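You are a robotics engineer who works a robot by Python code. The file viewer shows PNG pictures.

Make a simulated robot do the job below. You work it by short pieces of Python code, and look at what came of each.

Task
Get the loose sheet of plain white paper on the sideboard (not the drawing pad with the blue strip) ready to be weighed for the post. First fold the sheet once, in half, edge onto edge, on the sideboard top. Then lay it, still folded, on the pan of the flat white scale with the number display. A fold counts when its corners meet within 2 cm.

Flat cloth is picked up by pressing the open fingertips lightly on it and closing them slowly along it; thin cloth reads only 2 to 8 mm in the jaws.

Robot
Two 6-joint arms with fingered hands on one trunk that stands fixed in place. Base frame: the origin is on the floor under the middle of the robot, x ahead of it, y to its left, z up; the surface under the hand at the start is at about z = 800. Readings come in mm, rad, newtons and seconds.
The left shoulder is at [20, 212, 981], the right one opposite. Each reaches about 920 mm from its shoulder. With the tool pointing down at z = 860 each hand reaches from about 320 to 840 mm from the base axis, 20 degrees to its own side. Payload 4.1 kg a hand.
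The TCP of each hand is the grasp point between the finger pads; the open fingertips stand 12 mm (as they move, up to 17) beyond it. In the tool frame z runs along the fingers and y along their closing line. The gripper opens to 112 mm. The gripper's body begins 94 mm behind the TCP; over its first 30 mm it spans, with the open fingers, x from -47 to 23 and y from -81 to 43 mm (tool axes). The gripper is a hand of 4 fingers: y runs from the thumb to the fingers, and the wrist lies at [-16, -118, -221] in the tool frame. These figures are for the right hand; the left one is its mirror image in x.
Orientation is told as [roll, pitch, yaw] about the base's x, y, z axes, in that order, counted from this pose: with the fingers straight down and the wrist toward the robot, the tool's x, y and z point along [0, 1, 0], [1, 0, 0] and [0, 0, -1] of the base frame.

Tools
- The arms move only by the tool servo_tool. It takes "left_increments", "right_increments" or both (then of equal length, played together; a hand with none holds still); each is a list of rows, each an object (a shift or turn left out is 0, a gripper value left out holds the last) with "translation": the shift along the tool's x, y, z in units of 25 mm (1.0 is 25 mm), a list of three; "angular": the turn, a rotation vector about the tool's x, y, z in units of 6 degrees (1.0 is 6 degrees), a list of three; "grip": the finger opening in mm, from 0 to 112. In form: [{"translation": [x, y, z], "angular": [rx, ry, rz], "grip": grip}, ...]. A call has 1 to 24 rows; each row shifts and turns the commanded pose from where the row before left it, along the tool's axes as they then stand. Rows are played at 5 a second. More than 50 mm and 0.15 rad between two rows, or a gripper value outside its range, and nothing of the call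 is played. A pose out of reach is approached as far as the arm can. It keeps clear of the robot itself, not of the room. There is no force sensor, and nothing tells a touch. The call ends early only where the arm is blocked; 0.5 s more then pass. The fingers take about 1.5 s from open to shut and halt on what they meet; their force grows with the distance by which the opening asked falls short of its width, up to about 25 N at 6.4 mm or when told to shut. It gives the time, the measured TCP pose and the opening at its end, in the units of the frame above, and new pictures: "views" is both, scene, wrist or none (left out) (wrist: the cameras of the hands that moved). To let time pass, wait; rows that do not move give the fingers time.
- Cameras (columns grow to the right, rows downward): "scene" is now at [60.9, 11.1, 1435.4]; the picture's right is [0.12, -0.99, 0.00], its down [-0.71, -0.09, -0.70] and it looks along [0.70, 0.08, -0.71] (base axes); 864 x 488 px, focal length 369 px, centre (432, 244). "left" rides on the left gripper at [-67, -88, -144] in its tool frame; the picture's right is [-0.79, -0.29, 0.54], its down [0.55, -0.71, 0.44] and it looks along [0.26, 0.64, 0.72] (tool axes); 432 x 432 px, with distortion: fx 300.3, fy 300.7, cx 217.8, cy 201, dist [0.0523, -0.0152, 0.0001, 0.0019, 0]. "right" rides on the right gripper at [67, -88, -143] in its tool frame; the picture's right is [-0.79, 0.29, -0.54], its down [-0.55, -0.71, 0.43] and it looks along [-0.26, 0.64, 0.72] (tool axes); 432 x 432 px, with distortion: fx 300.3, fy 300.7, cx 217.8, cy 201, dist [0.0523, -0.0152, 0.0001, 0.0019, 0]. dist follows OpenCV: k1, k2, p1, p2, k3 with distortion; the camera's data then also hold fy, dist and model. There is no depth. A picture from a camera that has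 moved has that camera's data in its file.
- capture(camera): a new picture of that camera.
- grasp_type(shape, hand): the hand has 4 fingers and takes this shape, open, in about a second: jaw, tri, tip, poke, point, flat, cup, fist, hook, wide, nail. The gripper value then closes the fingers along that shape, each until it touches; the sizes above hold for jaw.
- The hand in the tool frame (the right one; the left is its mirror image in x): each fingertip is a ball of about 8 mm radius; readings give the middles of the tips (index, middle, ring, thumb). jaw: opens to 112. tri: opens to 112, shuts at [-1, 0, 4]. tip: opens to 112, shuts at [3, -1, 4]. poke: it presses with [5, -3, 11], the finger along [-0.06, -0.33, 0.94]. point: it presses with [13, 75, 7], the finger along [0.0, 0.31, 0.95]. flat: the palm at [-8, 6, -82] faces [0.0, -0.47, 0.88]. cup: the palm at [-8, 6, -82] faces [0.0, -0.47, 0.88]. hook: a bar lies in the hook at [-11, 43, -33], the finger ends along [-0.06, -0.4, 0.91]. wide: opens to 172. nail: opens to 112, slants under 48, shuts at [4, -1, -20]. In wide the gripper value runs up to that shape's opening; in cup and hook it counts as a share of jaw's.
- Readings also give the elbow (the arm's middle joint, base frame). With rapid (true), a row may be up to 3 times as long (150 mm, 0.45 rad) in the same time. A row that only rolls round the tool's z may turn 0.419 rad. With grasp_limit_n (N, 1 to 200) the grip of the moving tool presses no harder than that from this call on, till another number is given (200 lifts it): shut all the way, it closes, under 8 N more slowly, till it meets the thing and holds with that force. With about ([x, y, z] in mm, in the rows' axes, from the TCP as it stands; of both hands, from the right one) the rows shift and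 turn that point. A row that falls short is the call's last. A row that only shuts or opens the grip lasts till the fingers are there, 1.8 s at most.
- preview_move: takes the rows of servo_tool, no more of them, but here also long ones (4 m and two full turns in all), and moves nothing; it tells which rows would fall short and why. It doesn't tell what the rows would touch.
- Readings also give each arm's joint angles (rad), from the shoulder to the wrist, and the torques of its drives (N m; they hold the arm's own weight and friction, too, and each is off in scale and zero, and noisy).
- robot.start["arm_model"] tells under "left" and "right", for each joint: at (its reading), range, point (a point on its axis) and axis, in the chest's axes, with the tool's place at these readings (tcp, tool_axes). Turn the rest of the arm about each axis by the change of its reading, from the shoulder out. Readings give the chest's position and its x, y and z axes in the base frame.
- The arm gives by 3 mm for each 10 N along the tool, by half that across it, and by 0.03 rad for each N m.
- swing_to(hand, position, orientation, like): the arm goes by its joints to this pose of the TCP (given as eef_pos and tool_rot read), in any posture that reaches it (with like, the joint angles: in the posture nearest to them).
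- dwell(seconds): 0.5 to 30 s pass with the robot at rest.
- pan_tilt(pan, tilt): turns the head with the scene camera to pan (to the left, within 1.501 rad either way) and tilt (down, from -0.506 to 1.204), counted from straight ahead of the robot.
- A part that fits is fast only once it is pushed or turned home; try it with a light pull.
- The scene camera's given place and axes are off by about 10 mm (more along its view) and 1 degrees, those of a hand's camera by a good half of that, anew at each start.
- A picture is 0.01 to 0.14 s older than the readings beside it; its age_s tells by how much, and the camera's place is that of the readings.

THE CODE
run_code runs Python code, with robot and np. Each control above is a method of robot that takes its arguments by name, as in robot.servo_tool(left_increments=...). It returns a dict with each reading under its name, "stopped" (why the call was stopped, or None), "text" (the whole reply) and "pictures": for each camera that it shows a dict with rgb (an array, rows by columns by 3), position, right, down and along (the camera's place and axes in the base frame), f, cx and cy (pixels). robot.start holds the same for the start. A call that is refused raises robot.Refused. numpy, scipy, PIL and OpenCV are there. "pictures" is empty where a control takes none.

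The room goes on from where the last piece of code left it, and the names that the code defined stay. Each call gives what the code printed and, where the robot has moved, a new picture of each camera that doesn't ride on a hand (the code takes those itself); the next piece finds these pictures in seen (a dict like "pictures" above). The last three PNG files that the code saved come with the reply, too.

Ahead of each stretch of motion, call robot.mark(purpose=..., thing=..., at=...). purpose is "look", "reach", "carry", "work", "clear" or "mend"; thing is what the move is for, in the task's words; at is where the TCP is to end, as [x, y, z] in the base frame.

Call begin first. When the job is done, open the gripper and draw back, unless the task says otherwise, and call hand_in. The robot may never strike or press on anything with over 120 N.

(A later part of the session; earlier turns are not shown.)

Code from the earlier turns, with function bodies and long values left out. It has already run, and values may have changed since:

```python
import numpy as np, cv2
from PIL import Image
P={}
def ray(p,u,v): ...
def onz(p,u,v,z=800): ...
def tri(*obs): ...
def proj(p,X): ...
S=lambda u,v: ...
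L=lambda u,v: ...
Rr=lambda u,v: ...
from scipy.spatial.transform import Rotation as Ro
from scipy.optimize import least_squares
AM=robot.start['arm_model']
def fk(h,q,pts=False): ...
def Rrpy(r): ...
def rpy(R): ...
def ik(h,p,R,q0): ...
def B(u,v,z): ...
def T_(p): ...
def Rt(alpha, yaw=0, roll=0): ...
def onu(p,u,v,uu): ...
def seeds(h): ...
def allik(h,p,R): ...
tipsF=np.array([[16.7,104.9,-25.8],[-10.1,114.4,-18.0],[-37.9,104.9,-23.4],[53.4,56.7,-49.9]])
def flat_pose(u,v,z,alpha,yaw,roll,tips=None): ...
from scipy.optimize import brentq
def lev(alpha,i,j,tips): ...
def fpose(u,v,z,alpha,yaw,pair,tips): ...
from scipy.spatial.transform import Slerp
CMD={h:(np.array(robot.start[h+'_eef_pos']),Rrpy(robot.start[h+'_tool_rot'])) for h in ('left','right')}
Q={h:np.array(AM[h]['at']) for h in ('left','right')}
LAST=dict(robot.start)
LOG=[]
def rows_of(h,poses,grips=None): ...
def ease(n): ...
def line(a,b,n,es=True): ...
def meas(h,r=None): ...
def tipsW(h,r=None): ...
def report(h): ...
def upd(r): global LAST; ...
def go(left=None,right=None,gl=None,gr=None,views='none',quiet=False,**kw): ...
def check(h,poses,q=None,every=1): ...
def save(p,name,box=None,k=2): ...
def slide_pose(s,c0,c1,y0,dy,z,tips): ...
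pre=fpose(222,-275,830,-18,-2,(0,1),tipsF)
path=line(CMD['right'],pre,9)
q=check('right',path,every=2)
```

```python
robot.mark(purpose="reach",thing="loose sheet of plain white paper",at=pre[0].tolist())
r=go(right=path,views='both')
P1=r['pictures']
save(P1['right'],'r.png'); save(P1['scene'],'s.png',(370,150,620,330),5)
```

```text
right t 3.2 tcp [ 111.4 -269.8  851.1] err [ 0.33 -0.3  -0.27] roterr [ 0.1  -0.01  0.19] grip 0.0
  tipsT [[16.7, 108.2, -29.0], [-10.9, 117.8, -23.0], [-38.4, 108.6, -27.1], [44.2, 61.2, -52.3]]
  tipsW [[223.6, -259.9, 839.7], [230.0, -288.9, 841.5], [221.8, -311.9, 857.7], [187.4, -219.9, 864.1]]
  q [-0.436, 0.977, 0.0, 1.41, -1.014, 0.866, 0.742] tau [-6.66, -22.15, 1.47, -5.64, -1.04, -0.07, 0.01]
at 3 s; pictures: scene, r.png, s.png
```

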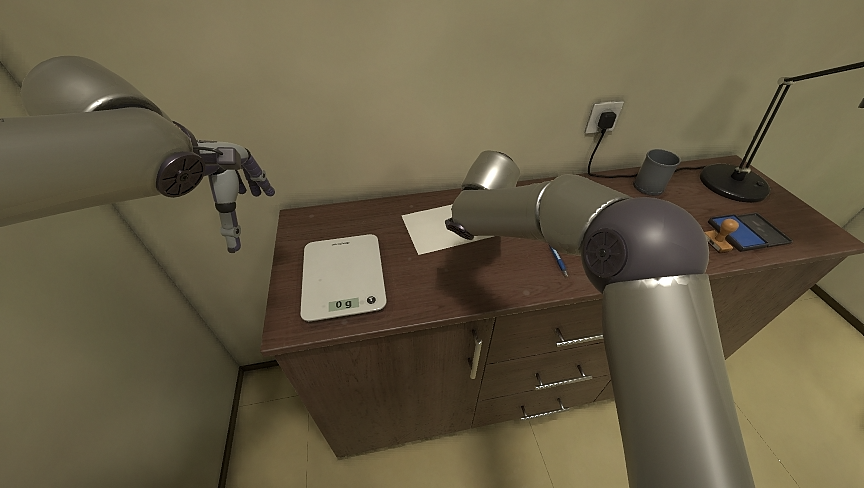

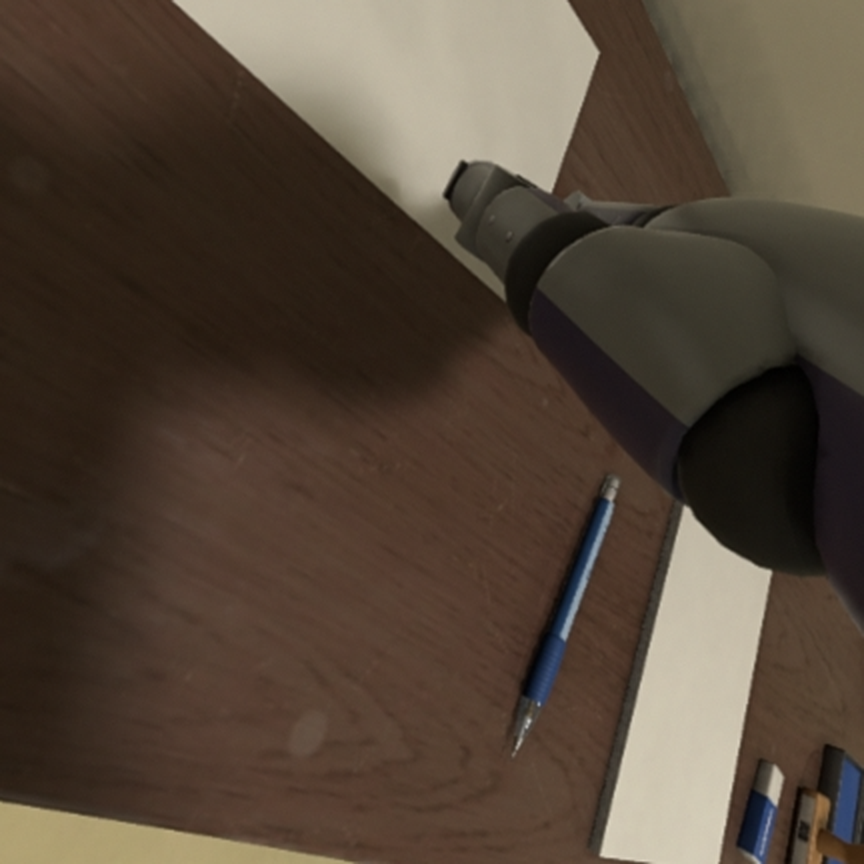

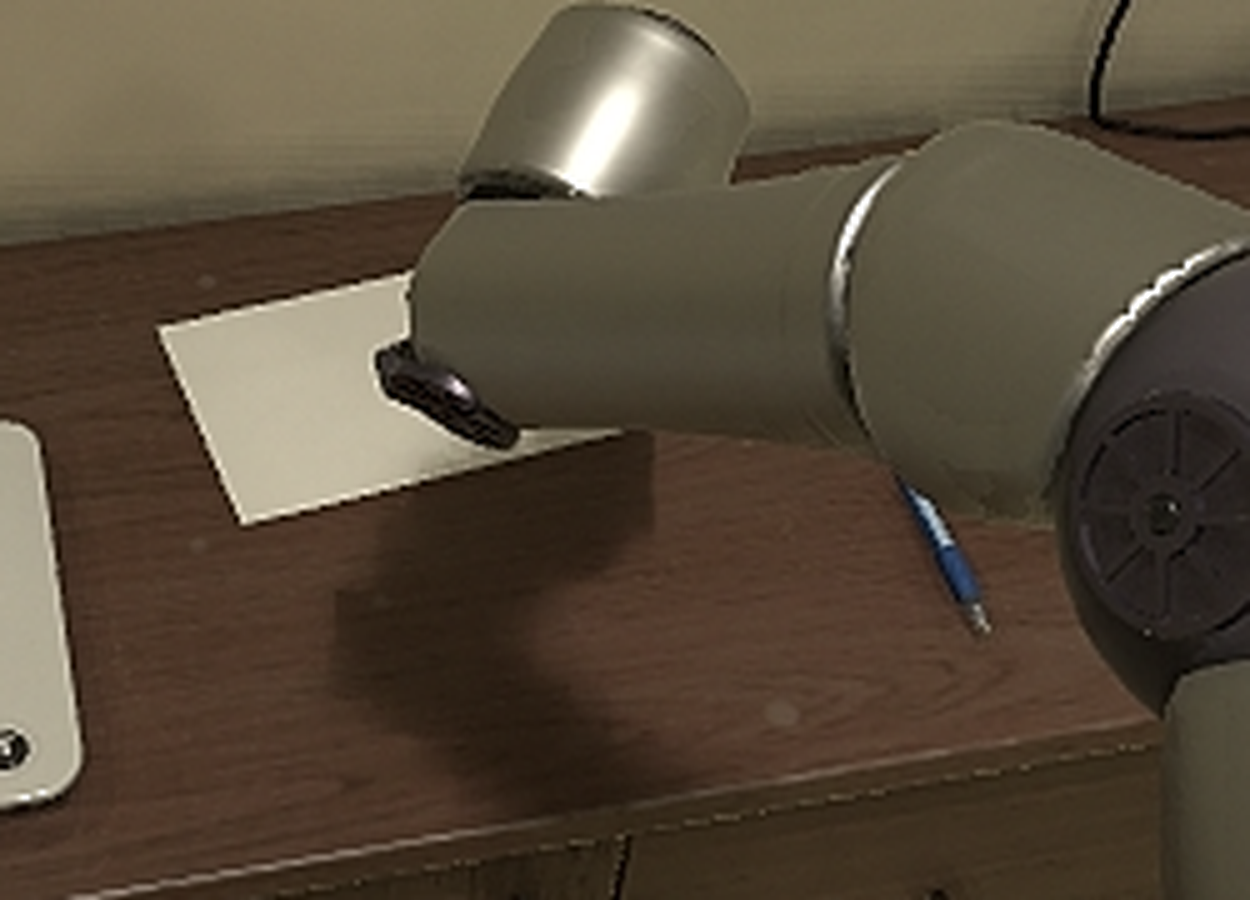

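```python
from scipy.ndimage import map_coordinates, gaussian_filter
def edgepts(p,a,b,n=12,w=5,t0=.08,t1=.92):
    g=p['rgb'].astype(float)[...,1]; a=np.array(a,float);b=np.array(b,float)
    d=(b-a)/np.linalg.norm(b-a); nn=np.array([-d[1],d[0]]); out=[]
    ks=np.arange(-w,w+.01,.25)
    for t in np.linspace(t0,t1,n):
        c=a+(b-a)*t
        pr=np.mean([map_coordinates(g,[(c+d*j)[1]+nn[1]*ks,(c+d*j)[0]+nn[0]*ks],order=1,mode='nearest') for j in (-1,0,1)],0)
        gr=np.abs(np.gradient(pr)); i=gr.argmax(); lo,hi=max(0,i-5),min(len(ks),i+6)
        k=(gr[lo:hi]**2*ks[lo:hi]).sum()/(gr[lo:hi]**2).sum(); out.append(c+nn*k)
    return np.array(out)
h2=lambda u,v:((u+.5)/2-.5,(v+.5)/2-.5)
s4=lambda u,v:S(u,v)[1:]
VIEW={'s0':('scene',P['scene'],None),'l0':('left',P['left'],Rrpy(robot.start['left_tool_rot'])),'r0':('right',P['right'],Rrpy(robot.start['right_tool_rot'])),'r1':('right',P1['right'],meas('right')[1])}
E=[] # view, edge name, pts
for vw,nm,a,b in [('s0','far',s4(606,263),s4(903,196)),('s0','right',s4(903,196),s4(999,340)),('s0','near',s4(999,340),s4(675,420)),('s0','left',s4(675,420),s4(606,263)),
    ('l0','far',h2(705,186),h2(862,14)),('l0','left',h2(705,186),h2(862,234)),
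    ('r0','far',h2(0,38),h2(292,181)),('r0','right',h2(292,181),h2(256,337)),('r0','near',h2(256,337),h2(0,249)),
    ('r1','near',h2(175,2),h2(500,295)),('r1','right',h2(600,52),h2(553,190)),('r1','far',h2(570,2),h2(600,52))]:
    E.append((vw,nm,edgepts(VIEW[vw][1],a,b,n=6,w=3)))
PT={'spA':[('s0',s4(1105,571)),('r0',h2(120,636)),('r1',h2(308,732))],'spB':[('s0',s4(246,264)),('l0',h2(469,352))],'spC':[('s0',s4(645,226)),('l0',h2(707,146)),('r0',h2(35,23))],'spD':[('s0',s4(1034,275)),('r0',h2(333,309))],'tFL':[('s0',s4(120,241)),('l0',h2(390,385))],'spE':[('s0',s4(786,481)),('r1',h2(28,175))]}
PT3={'pentip':[('s0',s4(1270,508)),('r0',h2(342,655)),('r1',h2(513,757))],'logo':[('s0',s4(363,375)),('l0',h2(620,368))],'zero':[('s0',s4(354,618)),('l0',h2(820,568))],'scspot':[('s0',s4(280,520)),('l0',h2(667,514))]}
def corr(p,Rtool,d):
    q=dict(p); F=np.eye(3) if Rtool is None else Rtool
    Rm=Ro.from_rotvec(F@np.radians(d[3:6])).as_matrix()
    q['position']=p['position']+F@d[:3]
    for k in ('right','down','along'): q[k]=Rm@p[k]
    return q
TIPOBS=[('l0',np.array(robot.start['left_eef_pos'])+VIEW['l0'][2]@np.array([-11.7,62.7,4.4]),h2(408,358)),('r0',np.array(robot.start['right_eef_pos'])+VIEW['r0'][2]@np.array([12.2,63.1,3.6]),h2(462,367)),
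 ('l0',np.array(robot.start['left_eef_pos'])+VIEW['l0'][2]@np.array([10.7,64.2,3.7]),h2(359,393)),('r0',np.array(robot.start['right_eef_pos'])+VIEW['r0'][2]@np.array([-11.5,64.3,3.6]),h2(511,401)),
 ('s0',np.array(robot.start['left_eef_pos'])+VIEW['l0'][2]@np.array([-11.7,62.7,4.4]),s4(82,165)),('s0',np.array(robot.start['right_eef_pos'])+VIEW['r0'][2]@np.array([12.2,63.1,3.6]),s4(1220,210)),('s0',np.array(robot.start['right_eef_pos'])+VIEW['r0'][2]@np.array([-0.6,-63.9,2.1]),s4(1320,398))]
for vw,X,uv in TIPOBS: print(vw,proj(VIEW[vw][1],X),np.array(uv))
CI={'scene':0,'left':6,'right':12}
def resid(x):
    cams={k:corr(p,Rl,x[CI[c]:CI[c]+6]) for k,(c,p,Rl) in VIEW.items()}
    z=x[18]; c=x[19:21]; th=x[21]; Lh,Wh=x[22:24]
    a=np.array([np.cos(th),np.sin(th)]); b=np.array([a[1],-a[0]]); r=[]
    for vw,nm,pts in E:
        for uv in pts:
            X=onz(cams[vw],*uv,z+.5); d=T_(X)[:2]-c
            e={'right':d@a-Lh,'left':-d@a-Lh,'near':d@b-Wh,'far':-d@b-Wh}[nm]
            r.append(e/(np.linalg.norm(X-cams[vw]['position'])/330*.7))
    i=24
    for k,o in PT.items():
        for vw,uv in o: r+=list((proj(cams[vw],[x[i],x[i+1],z])-uv)/.8)
        i+=2
    for k,o in PT3.items():
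        for vw,uv in o: r+=list((proj(cams[vw],x[i:i+3])-uv)/.8)
        i+=3
    for vw,X,uv in TIPOBS: r+=list((proj(cams[vw],X)-uv)/1.5)
    r+=list(x[0:3]/8)+list(x[3:6]/.8)+list(x[6:9]/4)+list(x[9:12]/.5)+list(x[12:15]/4)+list(x[15:18]/.5)+[(z-800)/10,(Lh-105)/1,(Wh-74)/1]
    return np.array(r)
x0=np.r_[np.zeros(18),800,274.5,-187,np.radians(-82.2),105,74,np.concatenate([onz(VIEW[o[0][0]][1],*o[0][1])[:2] for o in PT.values()]),np.concatenate([onz(VIEW[o[0][0]][1],*o[0][1],810) for o in PT3.values()])]
s=least_squares(resid,x0,loss='soft_l1'); x=s.x
sd=np.sqrt(np.diag(np.linalg.inv(s.jac.T@s.jac)))
print('cams',x[:18]);print('z,c,th,size',x[18:21],np.degrees(x[21]),2*x[22:24],'sd',sd[18:21]); print('rms',np.sqrt(np.mean(s.fun**2)),np.abs(s.fun).max()); print([T_(v) for v in x[36:].reshape(-1,3)])
CAL={c:x[i:i+6].copy() for c,i in CI.items()}
sc=corr(P['scene'],None,CAL['scene'])
for n,uv in dict(FL=(606,263),FR=(903,196),NR=(999,340),NL=(675,420),tNL=(47,805),tFL=(120,241),tN2=(1599,540)).items(): print(n,T_(onz(sc,*s4(*uv),x[18])))
```

```text
l0 [207.78 184.15] [203.75 178.75]
r0 [226.68 186.34] [230.75 183.25]
l0 [183.34 199.25] [179.25 196.25]
r0 [252.04 203.33] [255.25 200.25]
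s0 [270.69 192.16] [270.12 190.88]
s0 [549.94 199.69] [554.62 202.12]
s0 [575.36 244.2 ] [579.62 249.12]
cams [10.4   1.03 -6.65 -0.26 -0.22  0.63  0.04  0.96  8.2  -0.46 -0.03 -0.55 -2.54  1.09  5.4   0.03  0.78 -0.17]
z,c,th,size [ 803.02  280.2  -182.98] -81.53132668644382 [209.38 148.03] sd [1.45 1.32 1.25]
rms 0.40652181099910156 2.049139970438431
[array([  61.67, -399.  ,  809.4 ]), array([242.05,  82.78, 822.91]), array([ 68.53,  89.65, 823.42]), array([138.68, 127.81, 823.5 ])]
FL [337.31 -69.23 803.02]
FR [ 370.34 -276.99  803.02]
NR [ 222.43 -297.23  803.02]
NL [191.81 -90.99 803.02]
tNL [  3.02 233.67 803.02]
tFL [416.26 241.36 803.02]
tN2 [  14.04 -568.02  803.02]
at 3 s; pictures: none, as the robot has not moved
```

```python
tipsF=np.array([[16.7,108.2,-29.0],[-10.9,117.8,-23.0],[-38.4,108.6,-27.1],[44.2,61.2,-52.3]])
c0=(230,-271); Y0=-4
t1=fpose(*c0,805,-18,Y0,(0,1),tipsF)
robot.mark(purpose="reach",thing="loose sheet of plain white paper",at=fpose(*c0,800,-18,Y0,(0,1),tipsF)[0].tolist())
r=go(right=line(CMD['right'],t1,4))
r=go(right=[fpose(*c0,802,-18,Y0,(0,1),tipsF)],views='wrist')
save(r['pictures']['right'],'r.png')
```

```text
right t 4.4 tcp [ 116.12 -263.45  824.8 ] err [ 1.32 -0.8   1.21] roterr [-0.04 -0.08  0.14] grip 0.0
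  tipsT [[16.7, 108.2, -29.0], [-10.9, 117.8, -23.0], [-38.4, 108.6, -27.1], [44.2, 61.2, -52.3]]
  tipsW [[228.7, -256.8, 814.3], [234.0, -286.2, 814.4], [224.9, -309.8, 829.1], [193.8, -217.1, 841.0]]
  q [-0.415, 1.019, 0.0, 1.389, -0.981, 0.819, 0.768] tau [-6.24, -22.78, 1.26, -5.35, -1.09, -0.16, 0.04]
right t 5.1 tcp [ 114.09 -262.26  823.  ] err [-0.71  0.39  2.41] roterr [-0.04 -0.08  0.14] grip 0.0
  tipsT [[16.7, 108.2, -29.0], [-10.9, 117.8, -23.0], [-38.4, 108.6, -27.1], [44.2, 61.2, -52.3]]
  tipsW [[226.7, -255.6, 812.5], [232.0, -285.0, 812.6], [222.9, -308.6, 827.3], [191.7, -216.0, 839.2]]
  q [-0.414, 1.019, 0.0, 1.4, -0.99, 0.813, 0.778] tau [-6.15, -22.32, 1.03, -5.61, -1.0, -0.16, -0.03]
at 5 s; pictures: scene, r.png
```

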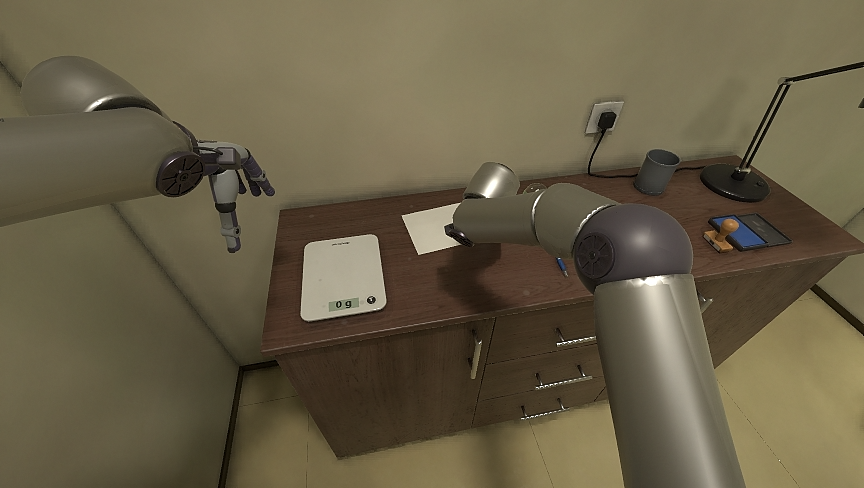

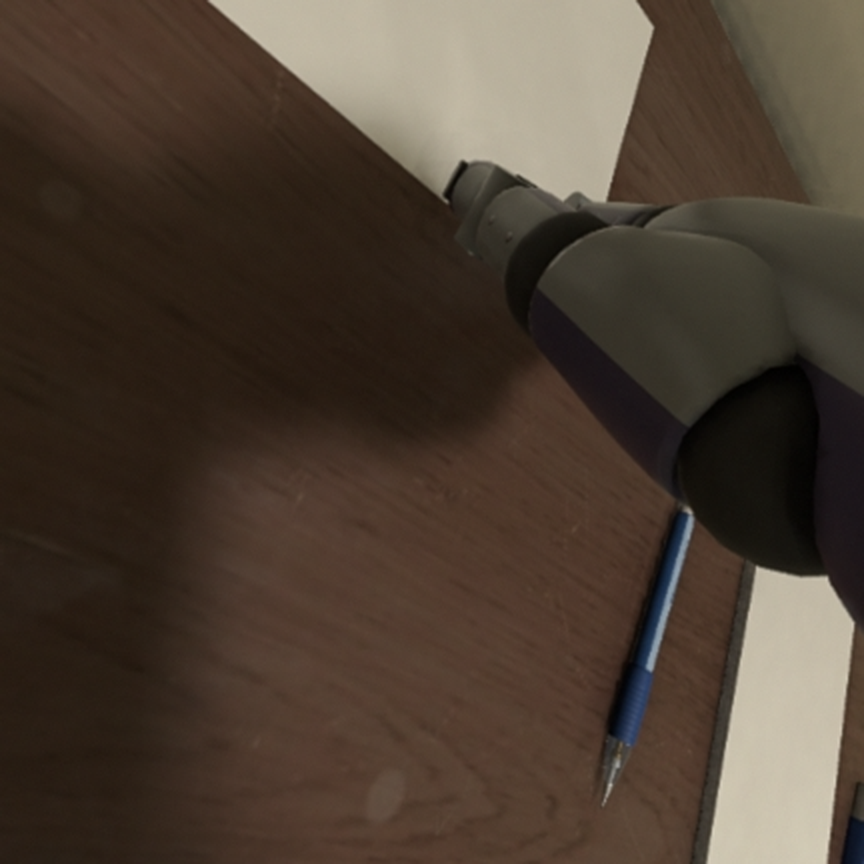

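```python
r=go(right=[fpose(*c0,799,-18,Y0,(0,1),tipsF)],views='wrist')
```

```text
right t 5.6 tcp [ 116.92 -264.56  817.6 ] err [ 2.12 -1.9   0.01] roterr [-0.24 -0.17  0.33] grip 0.0
  tipsT [[16.7, 108.2, -29.0], [-10.9, 117.8, -23.0], [-38.4, 108.6, -27.1], [44.2, 61.2, -52.3]]
  tipsW [[229.5, -257.6, 807.1], [234.9, -287.0, 807.3], [225.8, -310.6, 822.1], [194.4, -217.9, 833.6]]
  q [-0.41, 1.025, 0.0, 1.398, -0.995, 0.808, 0.78] tau [-6.64, -22.88, 1.39, -5.36, -0.85, -0.17, -0.04]
at 6 s; pictures: scene
```

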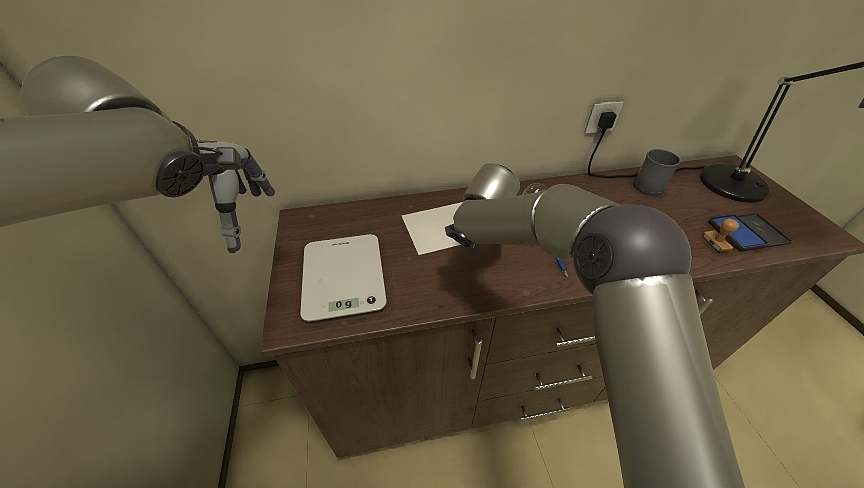

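```python
r=go(right=[fpose(*c0,796,-18,Y0,(0,1),tipsF)],views='wrist')
save(r['pictures']['right'],'r.png')
```

```text
right t 6.1 tcp [ 116.63 -264.15  818.6 ] err [ 1.83 -1.49  4.01] roterr [-0.2  -0.45  0.21] grip 0.0
  tipsT [[16.7, 108.2, -29.0], [-10.3, 119.0, -24.3], [-38.4, 108.6, -27.1], [44.2, 61.2, -52.3]]
  tipsW [[229.3, -257.5, 808.7], [236.2, -286.1, 809.5], [225.4, -310.4, 823.6], [194.1, -217.7, 835.0]]
  q [-0.41, 1.026, 0.0, 1.405, -1.009, 0.801, 0.798] tau [-5.47, -21.46, 1.18, -4.82, -0.67, -0.28, -0.04]
at 6 s; pictures: scene, r.png
```

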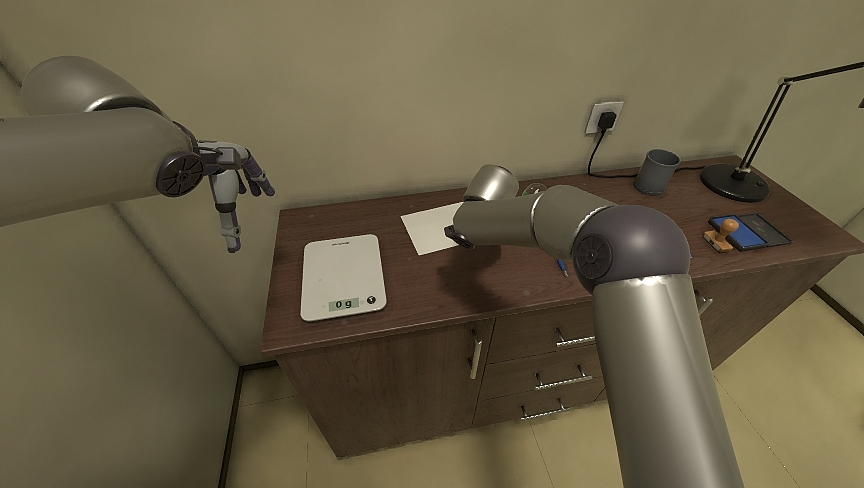

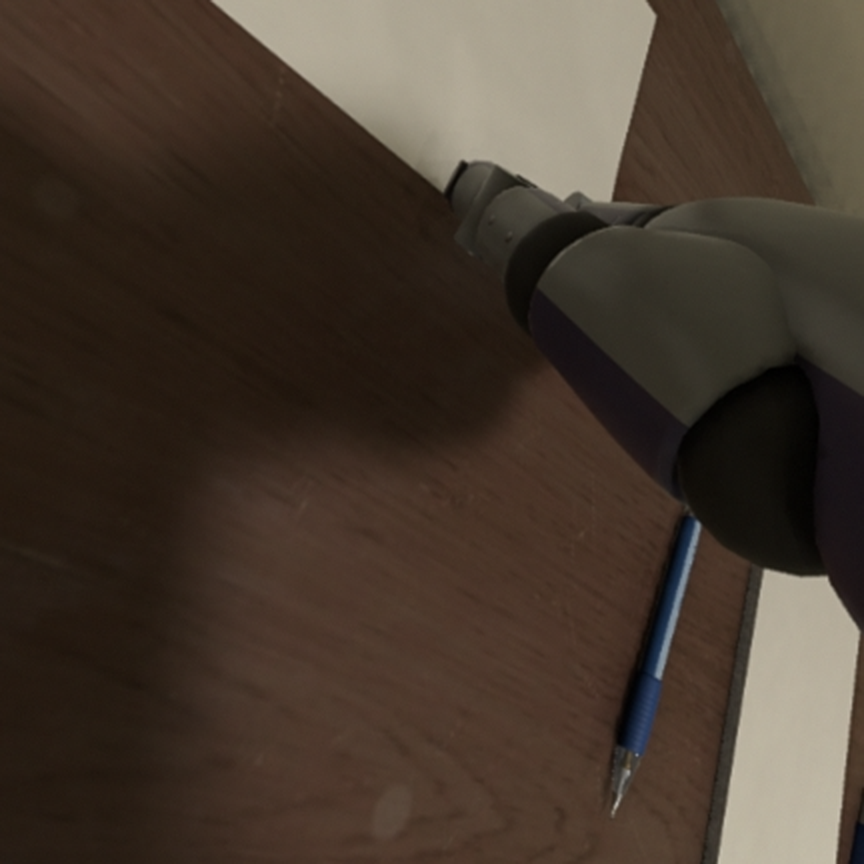

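```python
ZT=800.5
def fpose(u,v,z,alpha,yaw,pair=(0,1),tips=None,dr=0):
    tips=tipsF if tips is None else tips
    R=Rt(alpha,yaw,lev(alpha,*pair,tips)+dr); m=(tips[pair[0]]+tips[pair[1]])/2
    return B(u,v,z+8)-R@m,R
c1=(146,-172); DY=82
def sp(s,z=794.5):
    u=c0[0]+(c1[0]-c0[0])*s; v=c0[1]+(c1[1]-c0[1])*s**2.5
    al=-18+8*np.clip((s-.7)/.3,0,1)**2
    return fpose(u,v,z,al,Y0+DY*s,dr=-1.5)
robot.mark(purpose="work",thing="loose sheet of plain white paper: slide it to the front edge",at=sp(1)[0].tolist())
r=go(right=[sp(0)]+[sp(s) for s in (0.03,0.08,0.14,0.2,0.26,0.3)],views='both')
save(r['pictures']['right'],'r.png'); save(r['pictures']['scene'],'s.png',(350,170,600,350),5)
```

```text
right t 7.9 tcp [  98.71 -304.89  816.  ] err [2.23 1.34 2.92] roterr [ 0.41 -0.8  -0.09] grip 105.8
  tipsT [[17.6, 107.5, -29.0], [-11.0, 117.0, -23.0], [-38.4, 108.6, -27.1], [44.2, 61.2, -52.3]]
  tipsW [[197.8, -252.0, 806.6], [215.0, -277.5, 807.9], [216.8, -302.2, 822.9], [150.0, -230.3, 831.8]]
  q [-0.293, 0.881, 0.0, 1.663, -1.192, 0.506, 0.527] tau [-5.34, -18.6, 0.9, -3.53, -0.26, 0.14, -0.19]
at 8 s; pictures: scene, r.png, s.png
```

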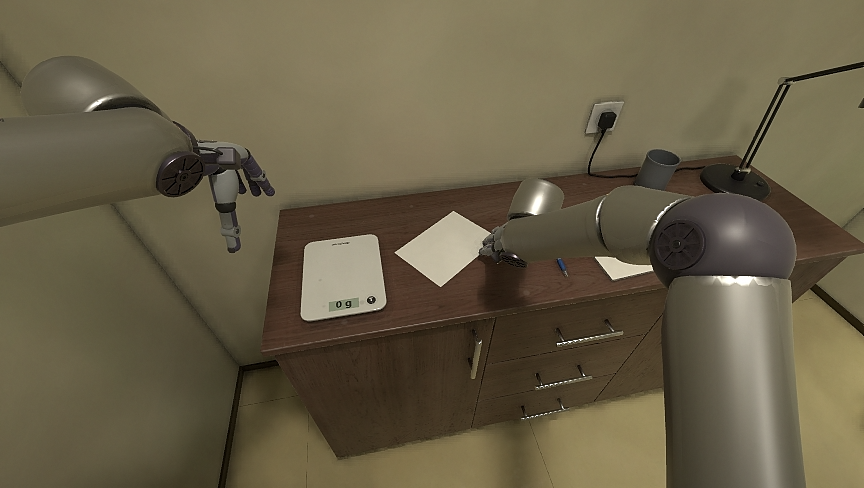

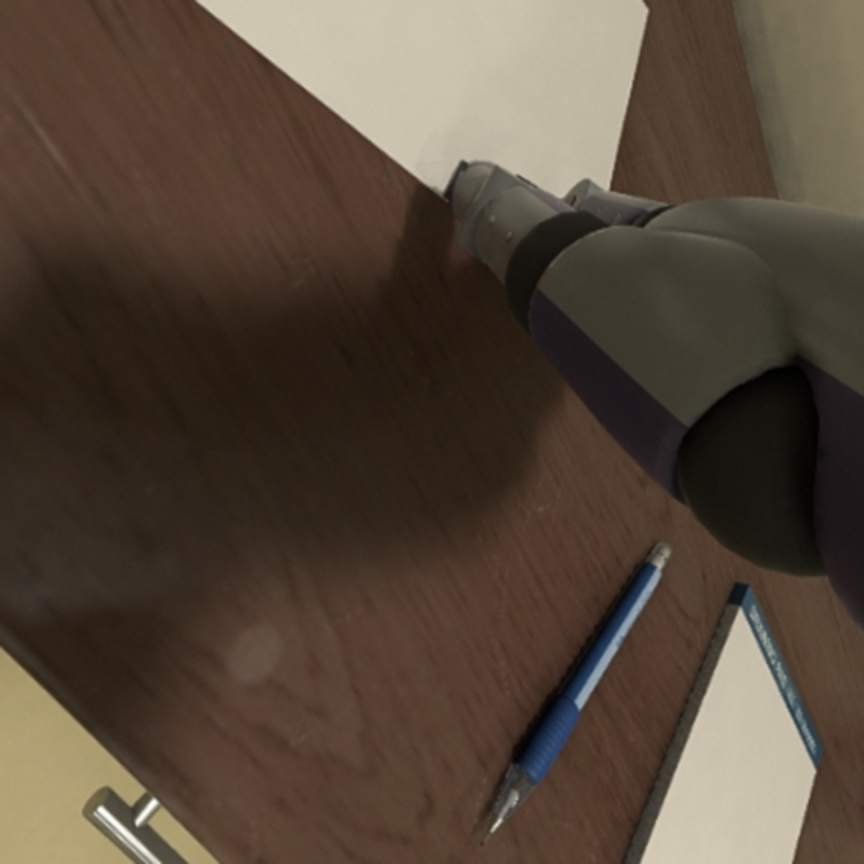

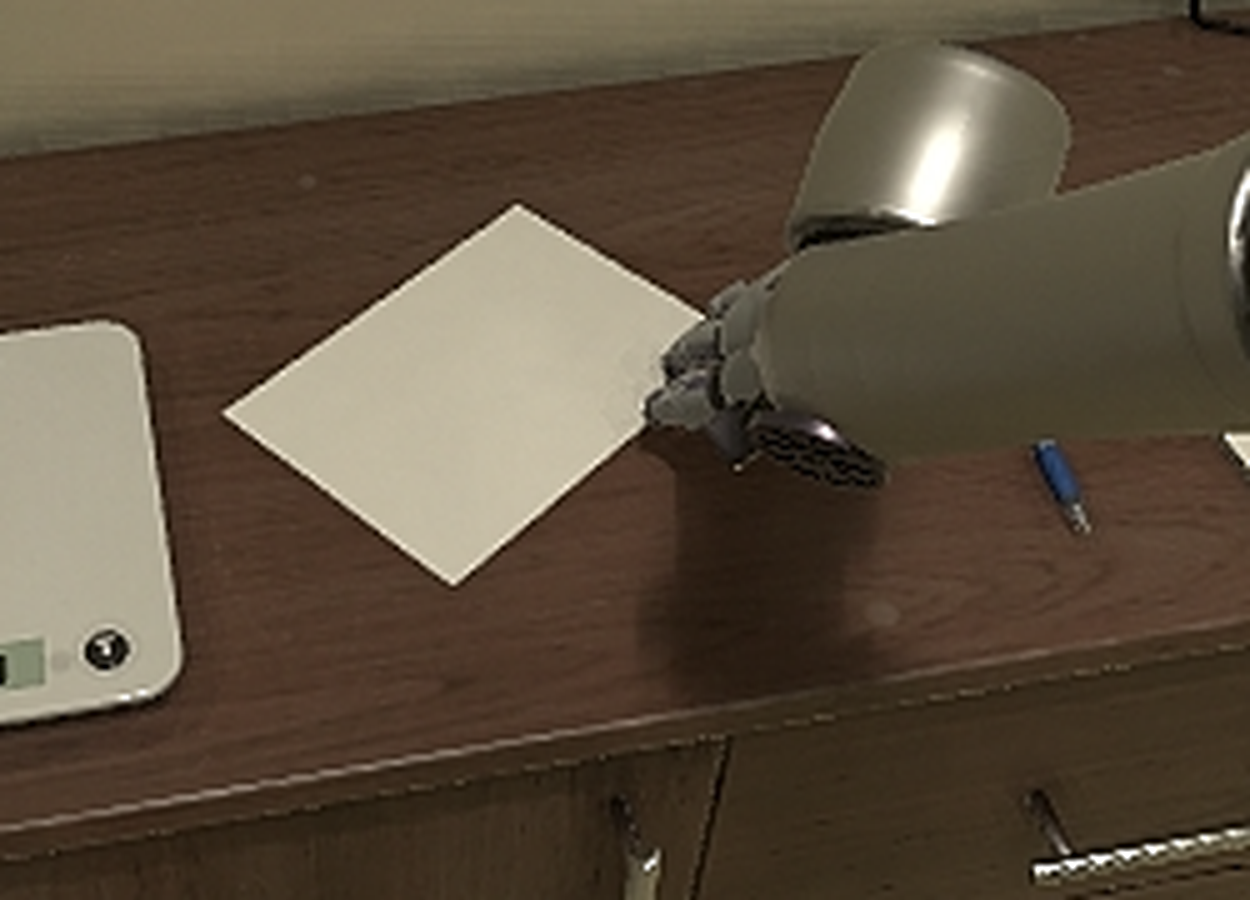

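```python
def resid2(x): return np.r_[resid(x),(x[18]-800)/.5]
s=least_squares(resid2,x,loss='soft_l1'); x=s.x
print('cams',x[:18]);print('z,c,th,size',x[18:21],np.degrees(x[21]),2*x[22:24]); print([T_(v) for v in x[36:].reshape(-1,3)])
CAL={c:x[i:i+6].copy() for c,i in CI.items()}
ZT=800
def cal(r,c):
    p=r['pictures'][c]; return corr(p,None if c=='scene' else meas(c,r)[1],CAL[c])
sc=cal(r,'scene')
cr=lambda u,v,x0=350,y0=170,k=5:(x0+(u+.5)/k-.5,y0+(v+.5)/k-.5)
C=np.array([T_(onz(sc,*cr(*uv),ZT+.5))[:2] for uv in [(222,413),(517,203),(455,587)]]) # FL,FR,NL
print(C,np.linalg.norm(C[1]-C[0]),np.linalg.norm(C[2]-C[0]))
a=(C[1]-C[0])/np.linalg.norm(C[1]-C[0]); b=np.array([a[1],-a[0]]); cen=(C[1]+C[2])/2
print('theta',np.degrees(np.arctan2(a[1],a[0])),'cen',cen,'tips in sheet',[((t[:2]-cen)@a,(t[:2]-cen)@b) for t in tipsW('right')])
for n,uv in dict(tNL=(47,805),tN1=(700,693),tN2=(1599,540)).items(): print(n,T_(onz(sc,*s4(*uv),ZT)))
for n,uv in dict(scFL=(218,372),scFR=(508,333),scNR=(551,635),scNL=(200,692),btn=(485,600),dispTL=(316,608),dispTR=(435,590)).items(): print(n,T_(onz(sc,*s4(*uv),z=821)))
rc=cal(r,'right')
for uv in [(0,640),(218,862)]: print('edge r',T_(onz(rc,*h2(*uv),ZT-1)))
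for uv in [(0,620),(230,850)]: print('edge r',T_(onz(rc,*h2(*uv),ZT)))
for uv in [(197,2),(440,195),(649,8),(612,185)]: X=T_(onz(rc,*h2(*uv),ZT+.5))[:2]-cen; print('sheet r',X@a,X@b)
```

```text
cams [11.94  1.33 -5.84 -0.4  -0.07  0.68  0.43  2.04  8.11 -0.23 -0.12 -0.55 -2.65  3.32  7.3   0.12  0.57 -0.26]
z,c,th,size [ 800.4   281.25 -184.1 ] -81.34681031521112 [209.7  147.67]
[array([  63.19, -400.49,  807.89]), array([242.84,  82.4 , 820.14]), array([ 68.44,  89.26, 821.73]), array([139.  , 127.58, 821.13])]
[[ 210.61  -36.83]
 [ 334.67 -206.88]
 [  90.46 -123.7 ]] 210.49379326213764 148.26393367128085
theta -53.885587031781085 cen [ 212.57 -165.29] tips in sheet [(np.float64(61.38764177432373), np.float64(63.03100911390368)), (np.float64(92.06647514966475), np.float64(64.16448816284543)), (np.float64(113.0789038679643), np.float64(77.2530088643615)), (np.float64(15.659460975012657), np.float64(88.9078432550492))]
tNL [  3.66 233.81 800.  ]
tN1 [  8.76 -74.78 800.  ]
tN2 [  16.24 -571.81  800.  ]
scFL [258.37 165.43 821.  ]
scFR [261.54  -2.38 821.  ]
scNR [ 41.46  -5.93 821.  ]
scNL [ 38.85 162.   821.  ]
btn [ 68.49  24.62 821.  ]
dispTL [ 78.68 108.12 821.  ]
dispTR [ 79.23  49.07 821.  ]
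edge r [  10.07 -257.91  799.  ]
edge r [  10.65 -332.26  799.  ]
edge r [  12.18 -254.48  800.  ]
edge r [  13.78 -331.93  800.  ]
sheet r -57.22323215463543 75.78268989695367
sheet r 22.578194967685555 75.17324391183459
sheet r 103.36098175856179 -74.00010510540618
sheet r 104.83085020928344 17.186532759365242
at 8 s; pictures: none, as the robot has not moved
```

```python
def sp2(s,z=794.5):
    k=(s-.3)/.7
    p,R=None,None
    u=c0[0]+(c1[0]-c0[0])*s+2*k; v=c0[1]+(c1[1]-c0[1])*s**2.5+2*k
    al=-18+8*np.clip((s-.6)/.4,0,1)**2
    return fpose(u,v,z,al,Y0+DY*s-2.3*k,dr=-1.5)
ss=0.3+0.7*ease(15)
path=[sp2(s) for s in ss]
check('right',path,every=3)
robot.mark(purpose="work",thing="loose sheet of plain white paper: slide it to the front edge",at=path[-1][0].tolist())
r=go(right=path,views='both')
save(r['pictures']['right'],'r.png'); save(r['pictures']['scene'],'s.png',(350,200,600,380),5)
```

```text
0 [  96. -309.  813.] [-0.29  0.88  0.    1.66 -1.16  0.5   0.45] 0.0
3 [  95. -319.  813.] [-0.26  0.86  0.    1.68 -1.08  0.41  0.2 ] 0.0
6 [  98. -323.  813.] [-0.25  0.86  0.    1.62 -0.78  0.37 -0.31] 0.0
9 [ 106. -314.  810.] [-0.24  0.89  0.    1.48 -0.3   0.44 -0.99] 0.0
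12 [ 118. -296.  802.] [-0.22  0.95  0.    1.29  0.05  0.6  -1.48] 0.0
14 [ 124. -283.  798.] [-0.21  0.99  0.    1.19  0.15  0.7  -1.65] 0.0
right t 11.2 tcp [ 124.14 -283.88  801.  ] err [ 0.37 -0.56  3.39] roterr [ 1.09 -0.02 -0.15] grip 105.8
  tipsT [[17.6, 107.5, -29.0], [-11.0, 118.7, -23.5], [-38.4, 108.6, -27.1], [44.2, 61.2, -52.3]]
  tipsW [[132.7, -171.7, 807.4], [163.8, -169.3, 808.9], [185.3, -184.7, 821.8], [88.8, -203.7, 828.5]]
  q [-0.201, 0.993, 0.0, 1.178, 0.18, 0.717, -1.665] tau [-6.58, -19.65, 1.2, -3.49, -0.21, 0.31, -0.2]
at 11 s; pictures: scene, r.png, s.png
```

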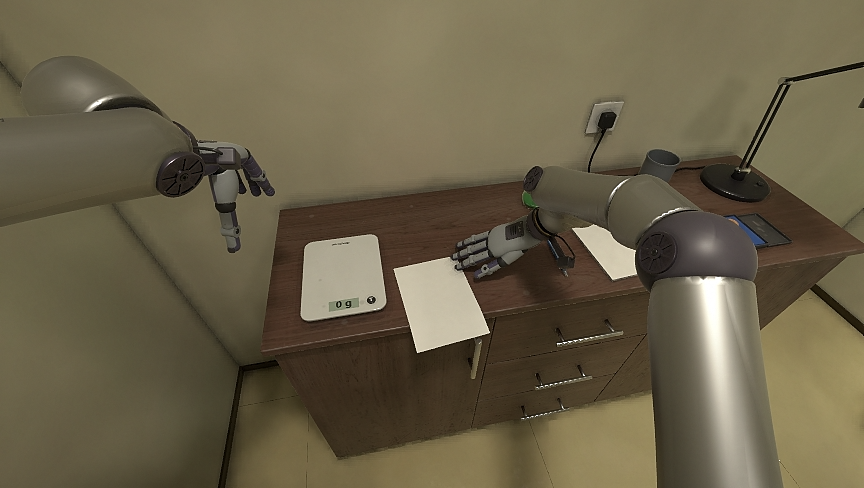

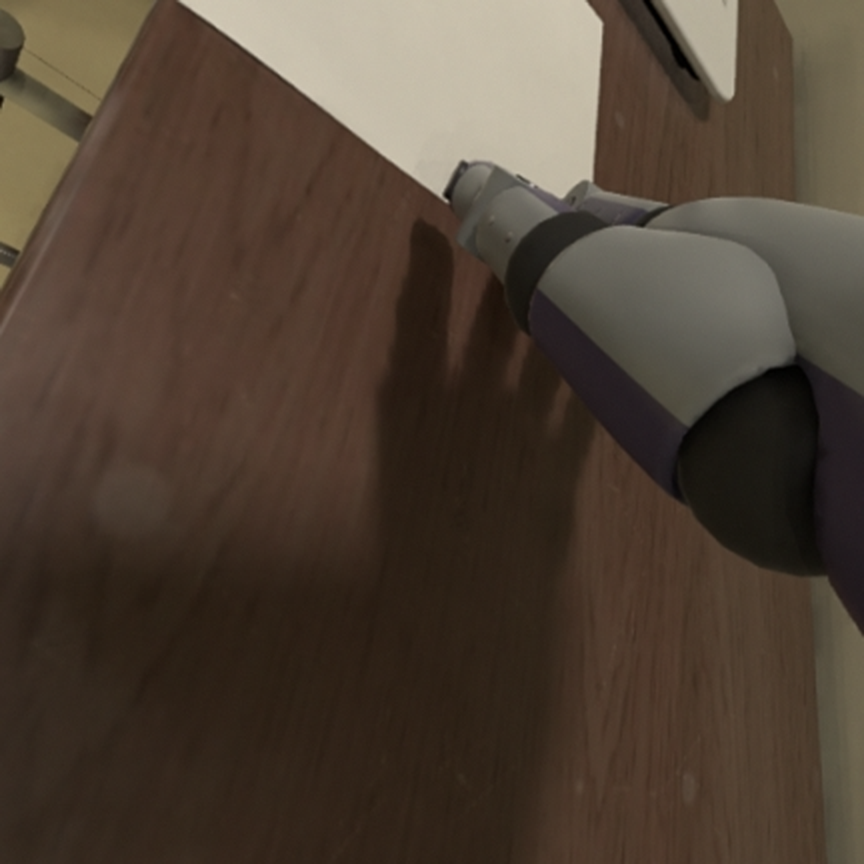

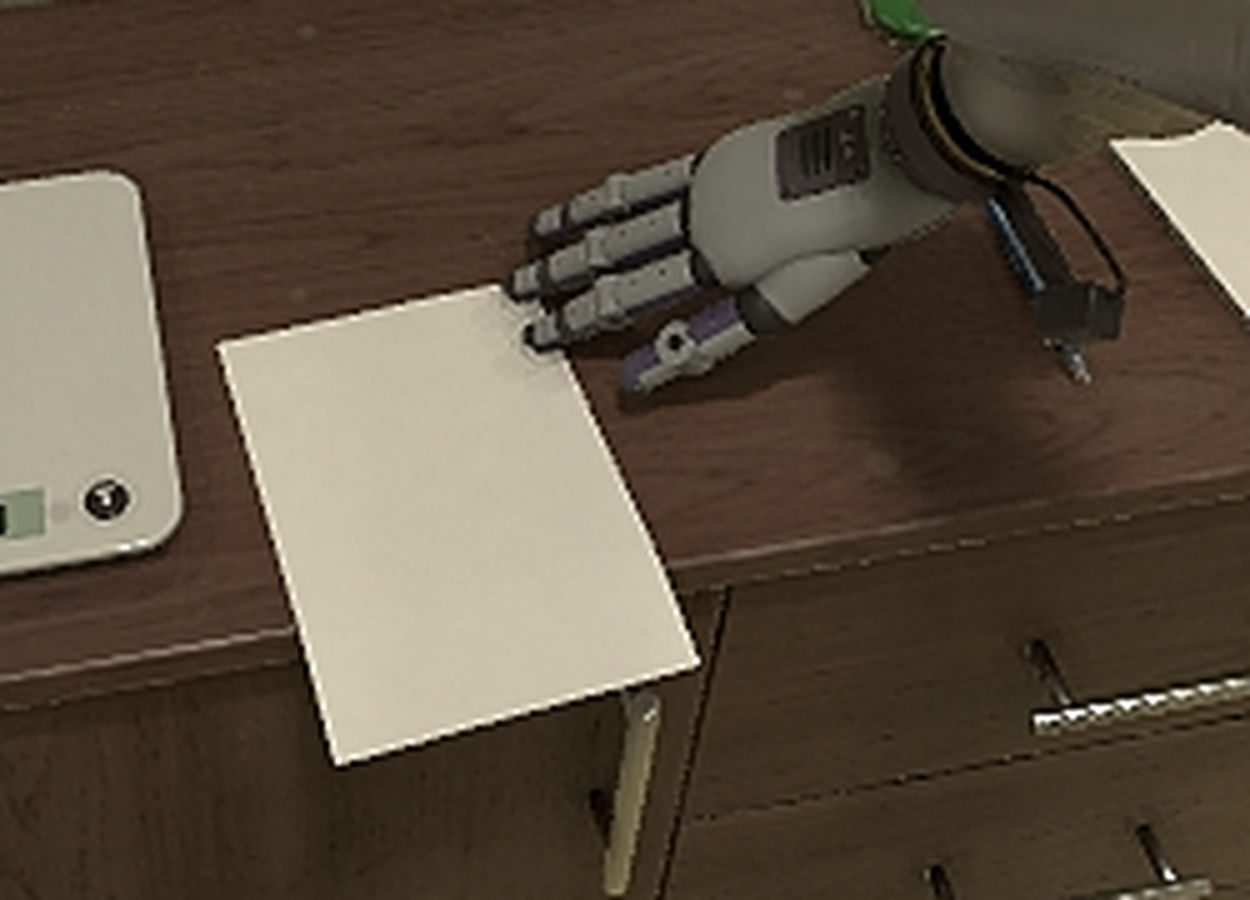

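```python
def fitline(pts):
    c=pts.mean(0); d=np.linalg.svd(pts-c)[2][0]; return c,d
def inter(l1,l2):
    t=np.linalg.solve(np.c_[l1[1],-l2[1]],l2[0]-l1[0]); return l1[0]+t[0]*l1[1]
sc=cal(r,'scene'); cr=lambda u,v,x0=350,y0=200,k=5:(x0+(u+.5)/k-.5,y0+(v+.5)/k-.5)
Ls={}
for n,a_,b_ in [('far',(218,346),(480,288)),('left',(218,346),(337,766)),('near',(337,766),(700,662)),('right',(700,662),(570,365))]:
    pts=edgepts(sc,cr(*a_),cr(*b_),w=3); W=np.array([T_(onz(sc,*p,ZT+.5))[:2] for p in pts]); Ls[n]=fitline(W)
    print(n,np.degrees(np.arctan2(*Ls[n][1][::-1])),np.round((W-Ls[n][0])@np.array([-Ls[n][1][1],Ls[n][1][0]]),1))
K0={k:inter(Ls[a_],Ls[b_]) for k,(a_,b_) in dict(FL=('far','left'),FR=('far','right'),NL=('near','left'),NR=('near','right')).items()}
print(K0)
print('front edge',T_(onz(sc,*cr(290,635),ZT)),T_(onz(sc,*cr(675,570),ZT)))
print(proj(sc,B(132.7,-171.7,807.4))-np.array(cr(540,337)),proj(sc,B(163.8,-169.3,808.9))-np.array(cr(520,285)),proj(sc,B(185.3,-184.7,821.8))-np.array(cr(545,225)),proj(sc,B(88.8,-203.7,828.5))-np.array(cr(637,375)))
for a in (40,45,50,55):
    for u,z in ((-75,825),(-55,815),(-20,805),(-15,825)):
        print(a,u,z,ik('left',B(u,-105,z),Rt(a),[-0.83,1.22,0,2.19,1.18,-1.65,-0.08]))
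```

```text
far -83.97670666071588 [-0.1 -0.   0.1  0.5  0.2 -0.4 -0.4 -0.4 -0.2  0.2  0.3  0.1]
left -174.4724672743583 [-0.4 -0.2 -0.1  0.1  0.2  0.3  0.3  0.1  0.1  0.2 -0.1 -0.6]
near -83.56990413024337 [-0.2 -0.1 -0.2  0.   0.4  0.1  0.3  0.   0.2 -0.3 -0.  -0.2]
right 5.2046299550365465 [ 0.7  0.4  0.  -0.4 -0.6 -0.5 -0.2 -0.1 -0.1  0.1  0.4  0.2]
{'FL': array([161.41, -29.05]), 'FR': array([ 177.07, -177.46]), 'NL': array([-52.11, -49.72]), 'NR': array([ -35.53, -196.82])}
front edge [  6.37 -40.56 800.  ] [   8.43 -197.95  800.  ]
[0.32 0.25] [0.17 0.24] [-0.14  0.83] [ 0.98 -0.53]
40 -75 825 (array([-1.  ,  1.14,  0.  ,  2.25,  1.35, -1.51, -0.1 ]), np.float64(3.48379764531859e-13))
40 -55 815 (array([-0.93,  1.15,  0.  ,  2.23,  1.29, -1.53, -0.1 ]), np.float64(5.639202466194624e-12))
40 -20 805 (array([-0.83,  1.16,  0.  ,  2.18,  1.19, -1.54, -0.15]), np.float64(7.163306183340019e-13))
40 -15 825 (array([-0.83,  1.09,  0.  ,  2.19,  1.19, -1.52, -0.2 ]), np.float64(2.3673490722845545e-13))
45 -75 825 (array([-1.01,  1.21,  0.  ,  2.24,  1.35, -1.61, -0.04]), np.float64(3.203182267724226e-13))
45 -55 815 (array([-0.94,  1.23,  0.  ,  2.21,  1.29, -1.63, -0.05]), np.float64(5.2168519483625e-13))
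45 -20 805 (array([-0.83,  1.23,  0.  ,  2.17,  1.18, -1.64, -0.09]), np.float64(2.216527564781136e-11))
45 -15 825 (array([-0.83,  1.16,  0.  ,  2.19,  1.18, -1.63, -0.14]), np.float64(5.05671042970513e-13))
50 -75 825 (array([-1.01,  1.28,  0.  ,  2.22,  1.36, -1.71,  0.02]), np.float64(4.679237115698483e-13))
50 -55 815 (array([-0.94,  1.3 ,  0.  ,  2.19,  1.3 , -1.73,  0.  ]), np.float64(4.61999173244682e-12))
50 -20 805 (array([-0.83,  1.3 ,  0.  ,  2.15,  1.18, -1.75, -0.05]), np.float64(3.270945863127584e-13))
50 -15 825 (array([-0.84,  1.23,  0.  ,  2.17,  1.18, -1.73, -0.09]), np.float64(6.202077865423667e-13))
55 -75 825 (array([-1.01,  1.35,  0.  ,  2.19,  1.37, -1.81,  0.06]), np.float64(1.299406637912843e-12))
55 -55 815 (array([-0.94,  1.37,  0.  ,  2.16,  1.3 , -1.83,  0.05]), np.float64(2.6226261966967826e-13))
55 -20 805 (array([-0.83,  1.37,  0.  ,  2.12,  1.18, -1.86, -0.01]), np.float64(6.012097393193219e-13))
55 -15 825 (array([-0.83,  1.3 ,  0.  ,  2.15,  1.18, -1.84, -0.05]), np.float64(1.0176329693242461e-11))
at 11 s; pictures: none, as the robot has not moved
```

```python
TH=5.6; A2=np.array([np.cos(np.radians(TH)),np.sin(np.radians(TH))]); B2=np.array([-A2[1],A2[0]])
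FARC=(K0['FL']+K0['FR'])/2; NEARC=FARC-210*A2
def SP(a,z,b=0): w=NEARC+a*A2+b*B2; return B(w[0],w[1],z)
def SS(X): t=T_(X); d=t[:2]-NEARC; return np.array([d@A2,d@B2,t[2]])
preL=(SP(-10,900),Rt(30,TH))
qpre,e=ik('left',*preL,[-0.83,1.0,0,2.19,1.18,-1.3,-0.2]); print(qpre,e)
HP=np.array([[0,64,4],[0,-64,2],[34,64,0],[0,-81,-110],[-67,-88,-144]])
for s_ in np.linspace(0,1,11):
    q=Q['left']*(1-s_)+qpre*s_; T,A,pts=fk('left',q,True)
    print(round(s_,1),T_(T).round(),[T_(T+A@p).round().tolist() for p in HP[:2]],'wrist',pts[5].round(),'elbow',pts[3].round())
q=qpre
for a,z,al in [(-5,800,50),(18,815,50),(30,850,35),(60,885,15),(105,895,-10),(150,875,-28),(180,840,-35),(191,813,-35),(191,813,-40),(215,840,-30)]:
    q,e=ik('left',SP(a,z),Rt(al,TH),q); T,A,pts=fk('left',q,True); print(a,z,al,q,round(e,1),'wrist',T_(pts[5]).round(),'elbow',pts[3].round())
print('right elbow',LAST['right_elbow'],T_(fk('right',Q['right'],True)[2][5]))
```

```text
[-0.93  0.8   0.    2.06  1.52 -1.3  -0.62] 7.280171565976199e-13
0.0 [  83.  183. 1058.] [[146.0, 172.0, 1054.0], [20.0, 194.0, 1056.0]] wrist [ 341.  344. 1280.] elbow [  50.  338. 1331.]
0.1 [  84.   84. 1044.] [[144.0, 63.0, 1044.0], [23.0, 105.0, 1039.0]] wrist [ 362.  310. 1251.] elbow [  80.  329. 1330.]
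0.2 [  77.   -3. 1040.] [[135.0, -31.0, 1046.0], [19.0, 21.0, 1029.0]] wrist [ 376.  271. 1223.] elbow [ 108.  316. 1328.]
0.3 [  69.  -77. 1040.] [[126.0, -105.0, 1052.0], [13.0, -52.0, 1023.0]] wrist [ 383.  228. 1195.] elbow [ 133.  297. 1326.]
0.4 [  62. -134. 1037.] [[118.0, -159.0, 1054.0], [6.0, -113.0, 1016.0]] wrist [ 381.  182. 1167.] elbow [ 155.  273. 1323.]
0.5 [  55. -175. 1028.] [[113.0, -195.0, 1049.0], [-1.0, -159.0, 1003.0]] wrist [ 371.  136. 1141.] elbow [ 174.  246. 1319.]
0.6 [  48. -199. 1009.] [[107.0, -212.0, 1032.0], [-9.0, -189.0, 983.0]] wrist [ 353.   91. 1116.] elbow [ 188.  215. 1314.]
0.7 [  36. -205.  983.] [[96.0, -212.0, 1006.0], [-21.0, -202.0, 954.0]] wrist [ 329.   48. 1094.] elbow [ 198.  181. 1308.]
0.8 [  18. -194.  951.] [[77.0, -195.0, 976.0], [-39.0, -195.0, 921.0]] wrist [ 300.    8. 1072.] elbow [ 202.  145. 1300.]
0.9 [ -11. -166.  921.] [[48.0, -163.0, 948.0], [-66.0, -171.0, 890.0]] wrist [ 266.  -28. 1052.] elbow [ 201.  109. 1290.]
1.0 [ -50. -125.  900.] [[7.0, -119.0, 929.0], [-104.0, -130.0, 866.0]] wrist [ 229.  -61. 1033.] elbow [ 195.   72. 1279.]
-5 800 50 [-0.93  1.33  0.    2.02  1.36 -1.71 -0.12] 0.0 wrist [-291. -132.  852.] elbow [ 242.  -49. 1130.]
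18 815 50 [-0.88  1.28  0.    2.02  1.3  -1.7  -0.17] 0.0 wrist [-268. -130.  867.] elbow [ 255.  -28. 1145.]
30 850 35 [-0.84  0.98  0.    2.05  1.35 -1.39 -0.43] 0.0 wrist [-234. -126.  964.] elbow [ 241.   43. 1230.]
60 885 15 [-0.66  0.71  0.    1.88  1.6  -1.01 -1.  ] 0.0 wrist [-152. -118. 1068.] elbow [ 234.  144. 1279.]
105 895 -10 [-0.37  0.7   0.    1.51  2.26 -0.89 -1.87] 0.0 wrist [ -14. -105. 1134.] elbow [ 268.  211. 1259.]
150 875 -28 [-0.19  0.89  0.    1.11  2.66 -1.12 -2.35] 0.0 wrist [ 107.  -93. 1126.] elbow [ 327.  225. 1193.]
180 840 -35 [-0.12  1.08  0.    0.81  2.76 -1.29 -2.5 ] 0.0 wrist [ 168.  -87. 1089.] elbow [ 363.  224. 1129.]
191 813 -35 [-0.09  1.14  0.    0.76  2.76 -1.27 -2.52] 0.0 wrist [ 179.  -86. 1062.] elbow [ 372.  223. 1107.]
191 813 -40 [-0.07  1.23  0.    0.55  2.81 -1.44 -2.59] 0.0 wrist [ 200.  -84. 1059.] elbow [ 382.  217. 1073.]
215 840 -30 [-0.11  1.13  0.    0.68  2.72 -1.29 -2.53] 0.0 wrist [ 181.  -85. 1091.] elbow [ 369.  220. 1113.]
right elbow [347.5, -208.8, 1166.1] [  52.76 -350.39 1031.73]
at 11 s; pictures: none, as the robot has not moved
```

```python
preL=(SP(-12,925,60),Rt(28,TH))
qpre,e=ik('left',*preL,qpre); print(qpre,e)
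robot.mark(purpose="reach",thing="overhanging edge of the sheet of paper",at=SP(8,800).tolist())
r=robot.swing_to(hand='left',position=preL[0].tolist(),orientation=rpy(preL[1]).tolist(),like=qpre.tolist()); upd(r); CMD['left']=preL
report('left'); report('right')
pl=robot.capture(camera='left')['pictures']['left']; save(pl,'l.png')
```

```text
[-0.9   0.62  0.    2.24  1.52 -1.27 -0.63] 1.43525674275363e-12
left t 14.5 tcp [-58.27 -65.17 925.7 ] err [-0.72  0.04  0.7 ] roterr [ 0.22 -0.24  0.15] grip 111.6
  tipsT [[-11.7, 62.7, 4.4], [10.7, 64.2, 3.7], [33.9, 64.1, -0.4], [0.0, -63.7, 1.9]]
  tipsW [[-0.1, -71.1, 951.5], [-1.4, -48.7, 952.9], [-5.7, -25.9, 956.5], [-113.2, -70.6, 893.8]]
  q [-0.908, 0.623, 0.0, 2.243, 1.518, -1.276, -0.618] tau [-2.93, -10.66, -0.04, -3.88, -0.53, -1.11, 0.05]
right t 14.5 tcp [ 124.9  -283.18  802.4 ] err [1.13 0.14 4.79] roterr [ 1.09  0.09 -0.06] grip 0.1
  tipsT [[16.8, 107.1, -27.7], [-11.5, 117.8, -22.2], [-38.4, 108.6, -27.1], [44.2, 61.2, -52.3]]
  tipsW [[134.2, -171.8, 807.9], [164.9, -169.8, 809.4], [185.9, -183.9, 823.1], [89.5, -203.1, 830.0]]
  q [-0.201, 0.993, 0.0, 1.176, 0.182, 0.721, -1.667] tau [-5.03, -20.21, 1.27, -3.88, -0.55, 0.04, -0.27]
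at 15 s; pictures: scene, l.png
```

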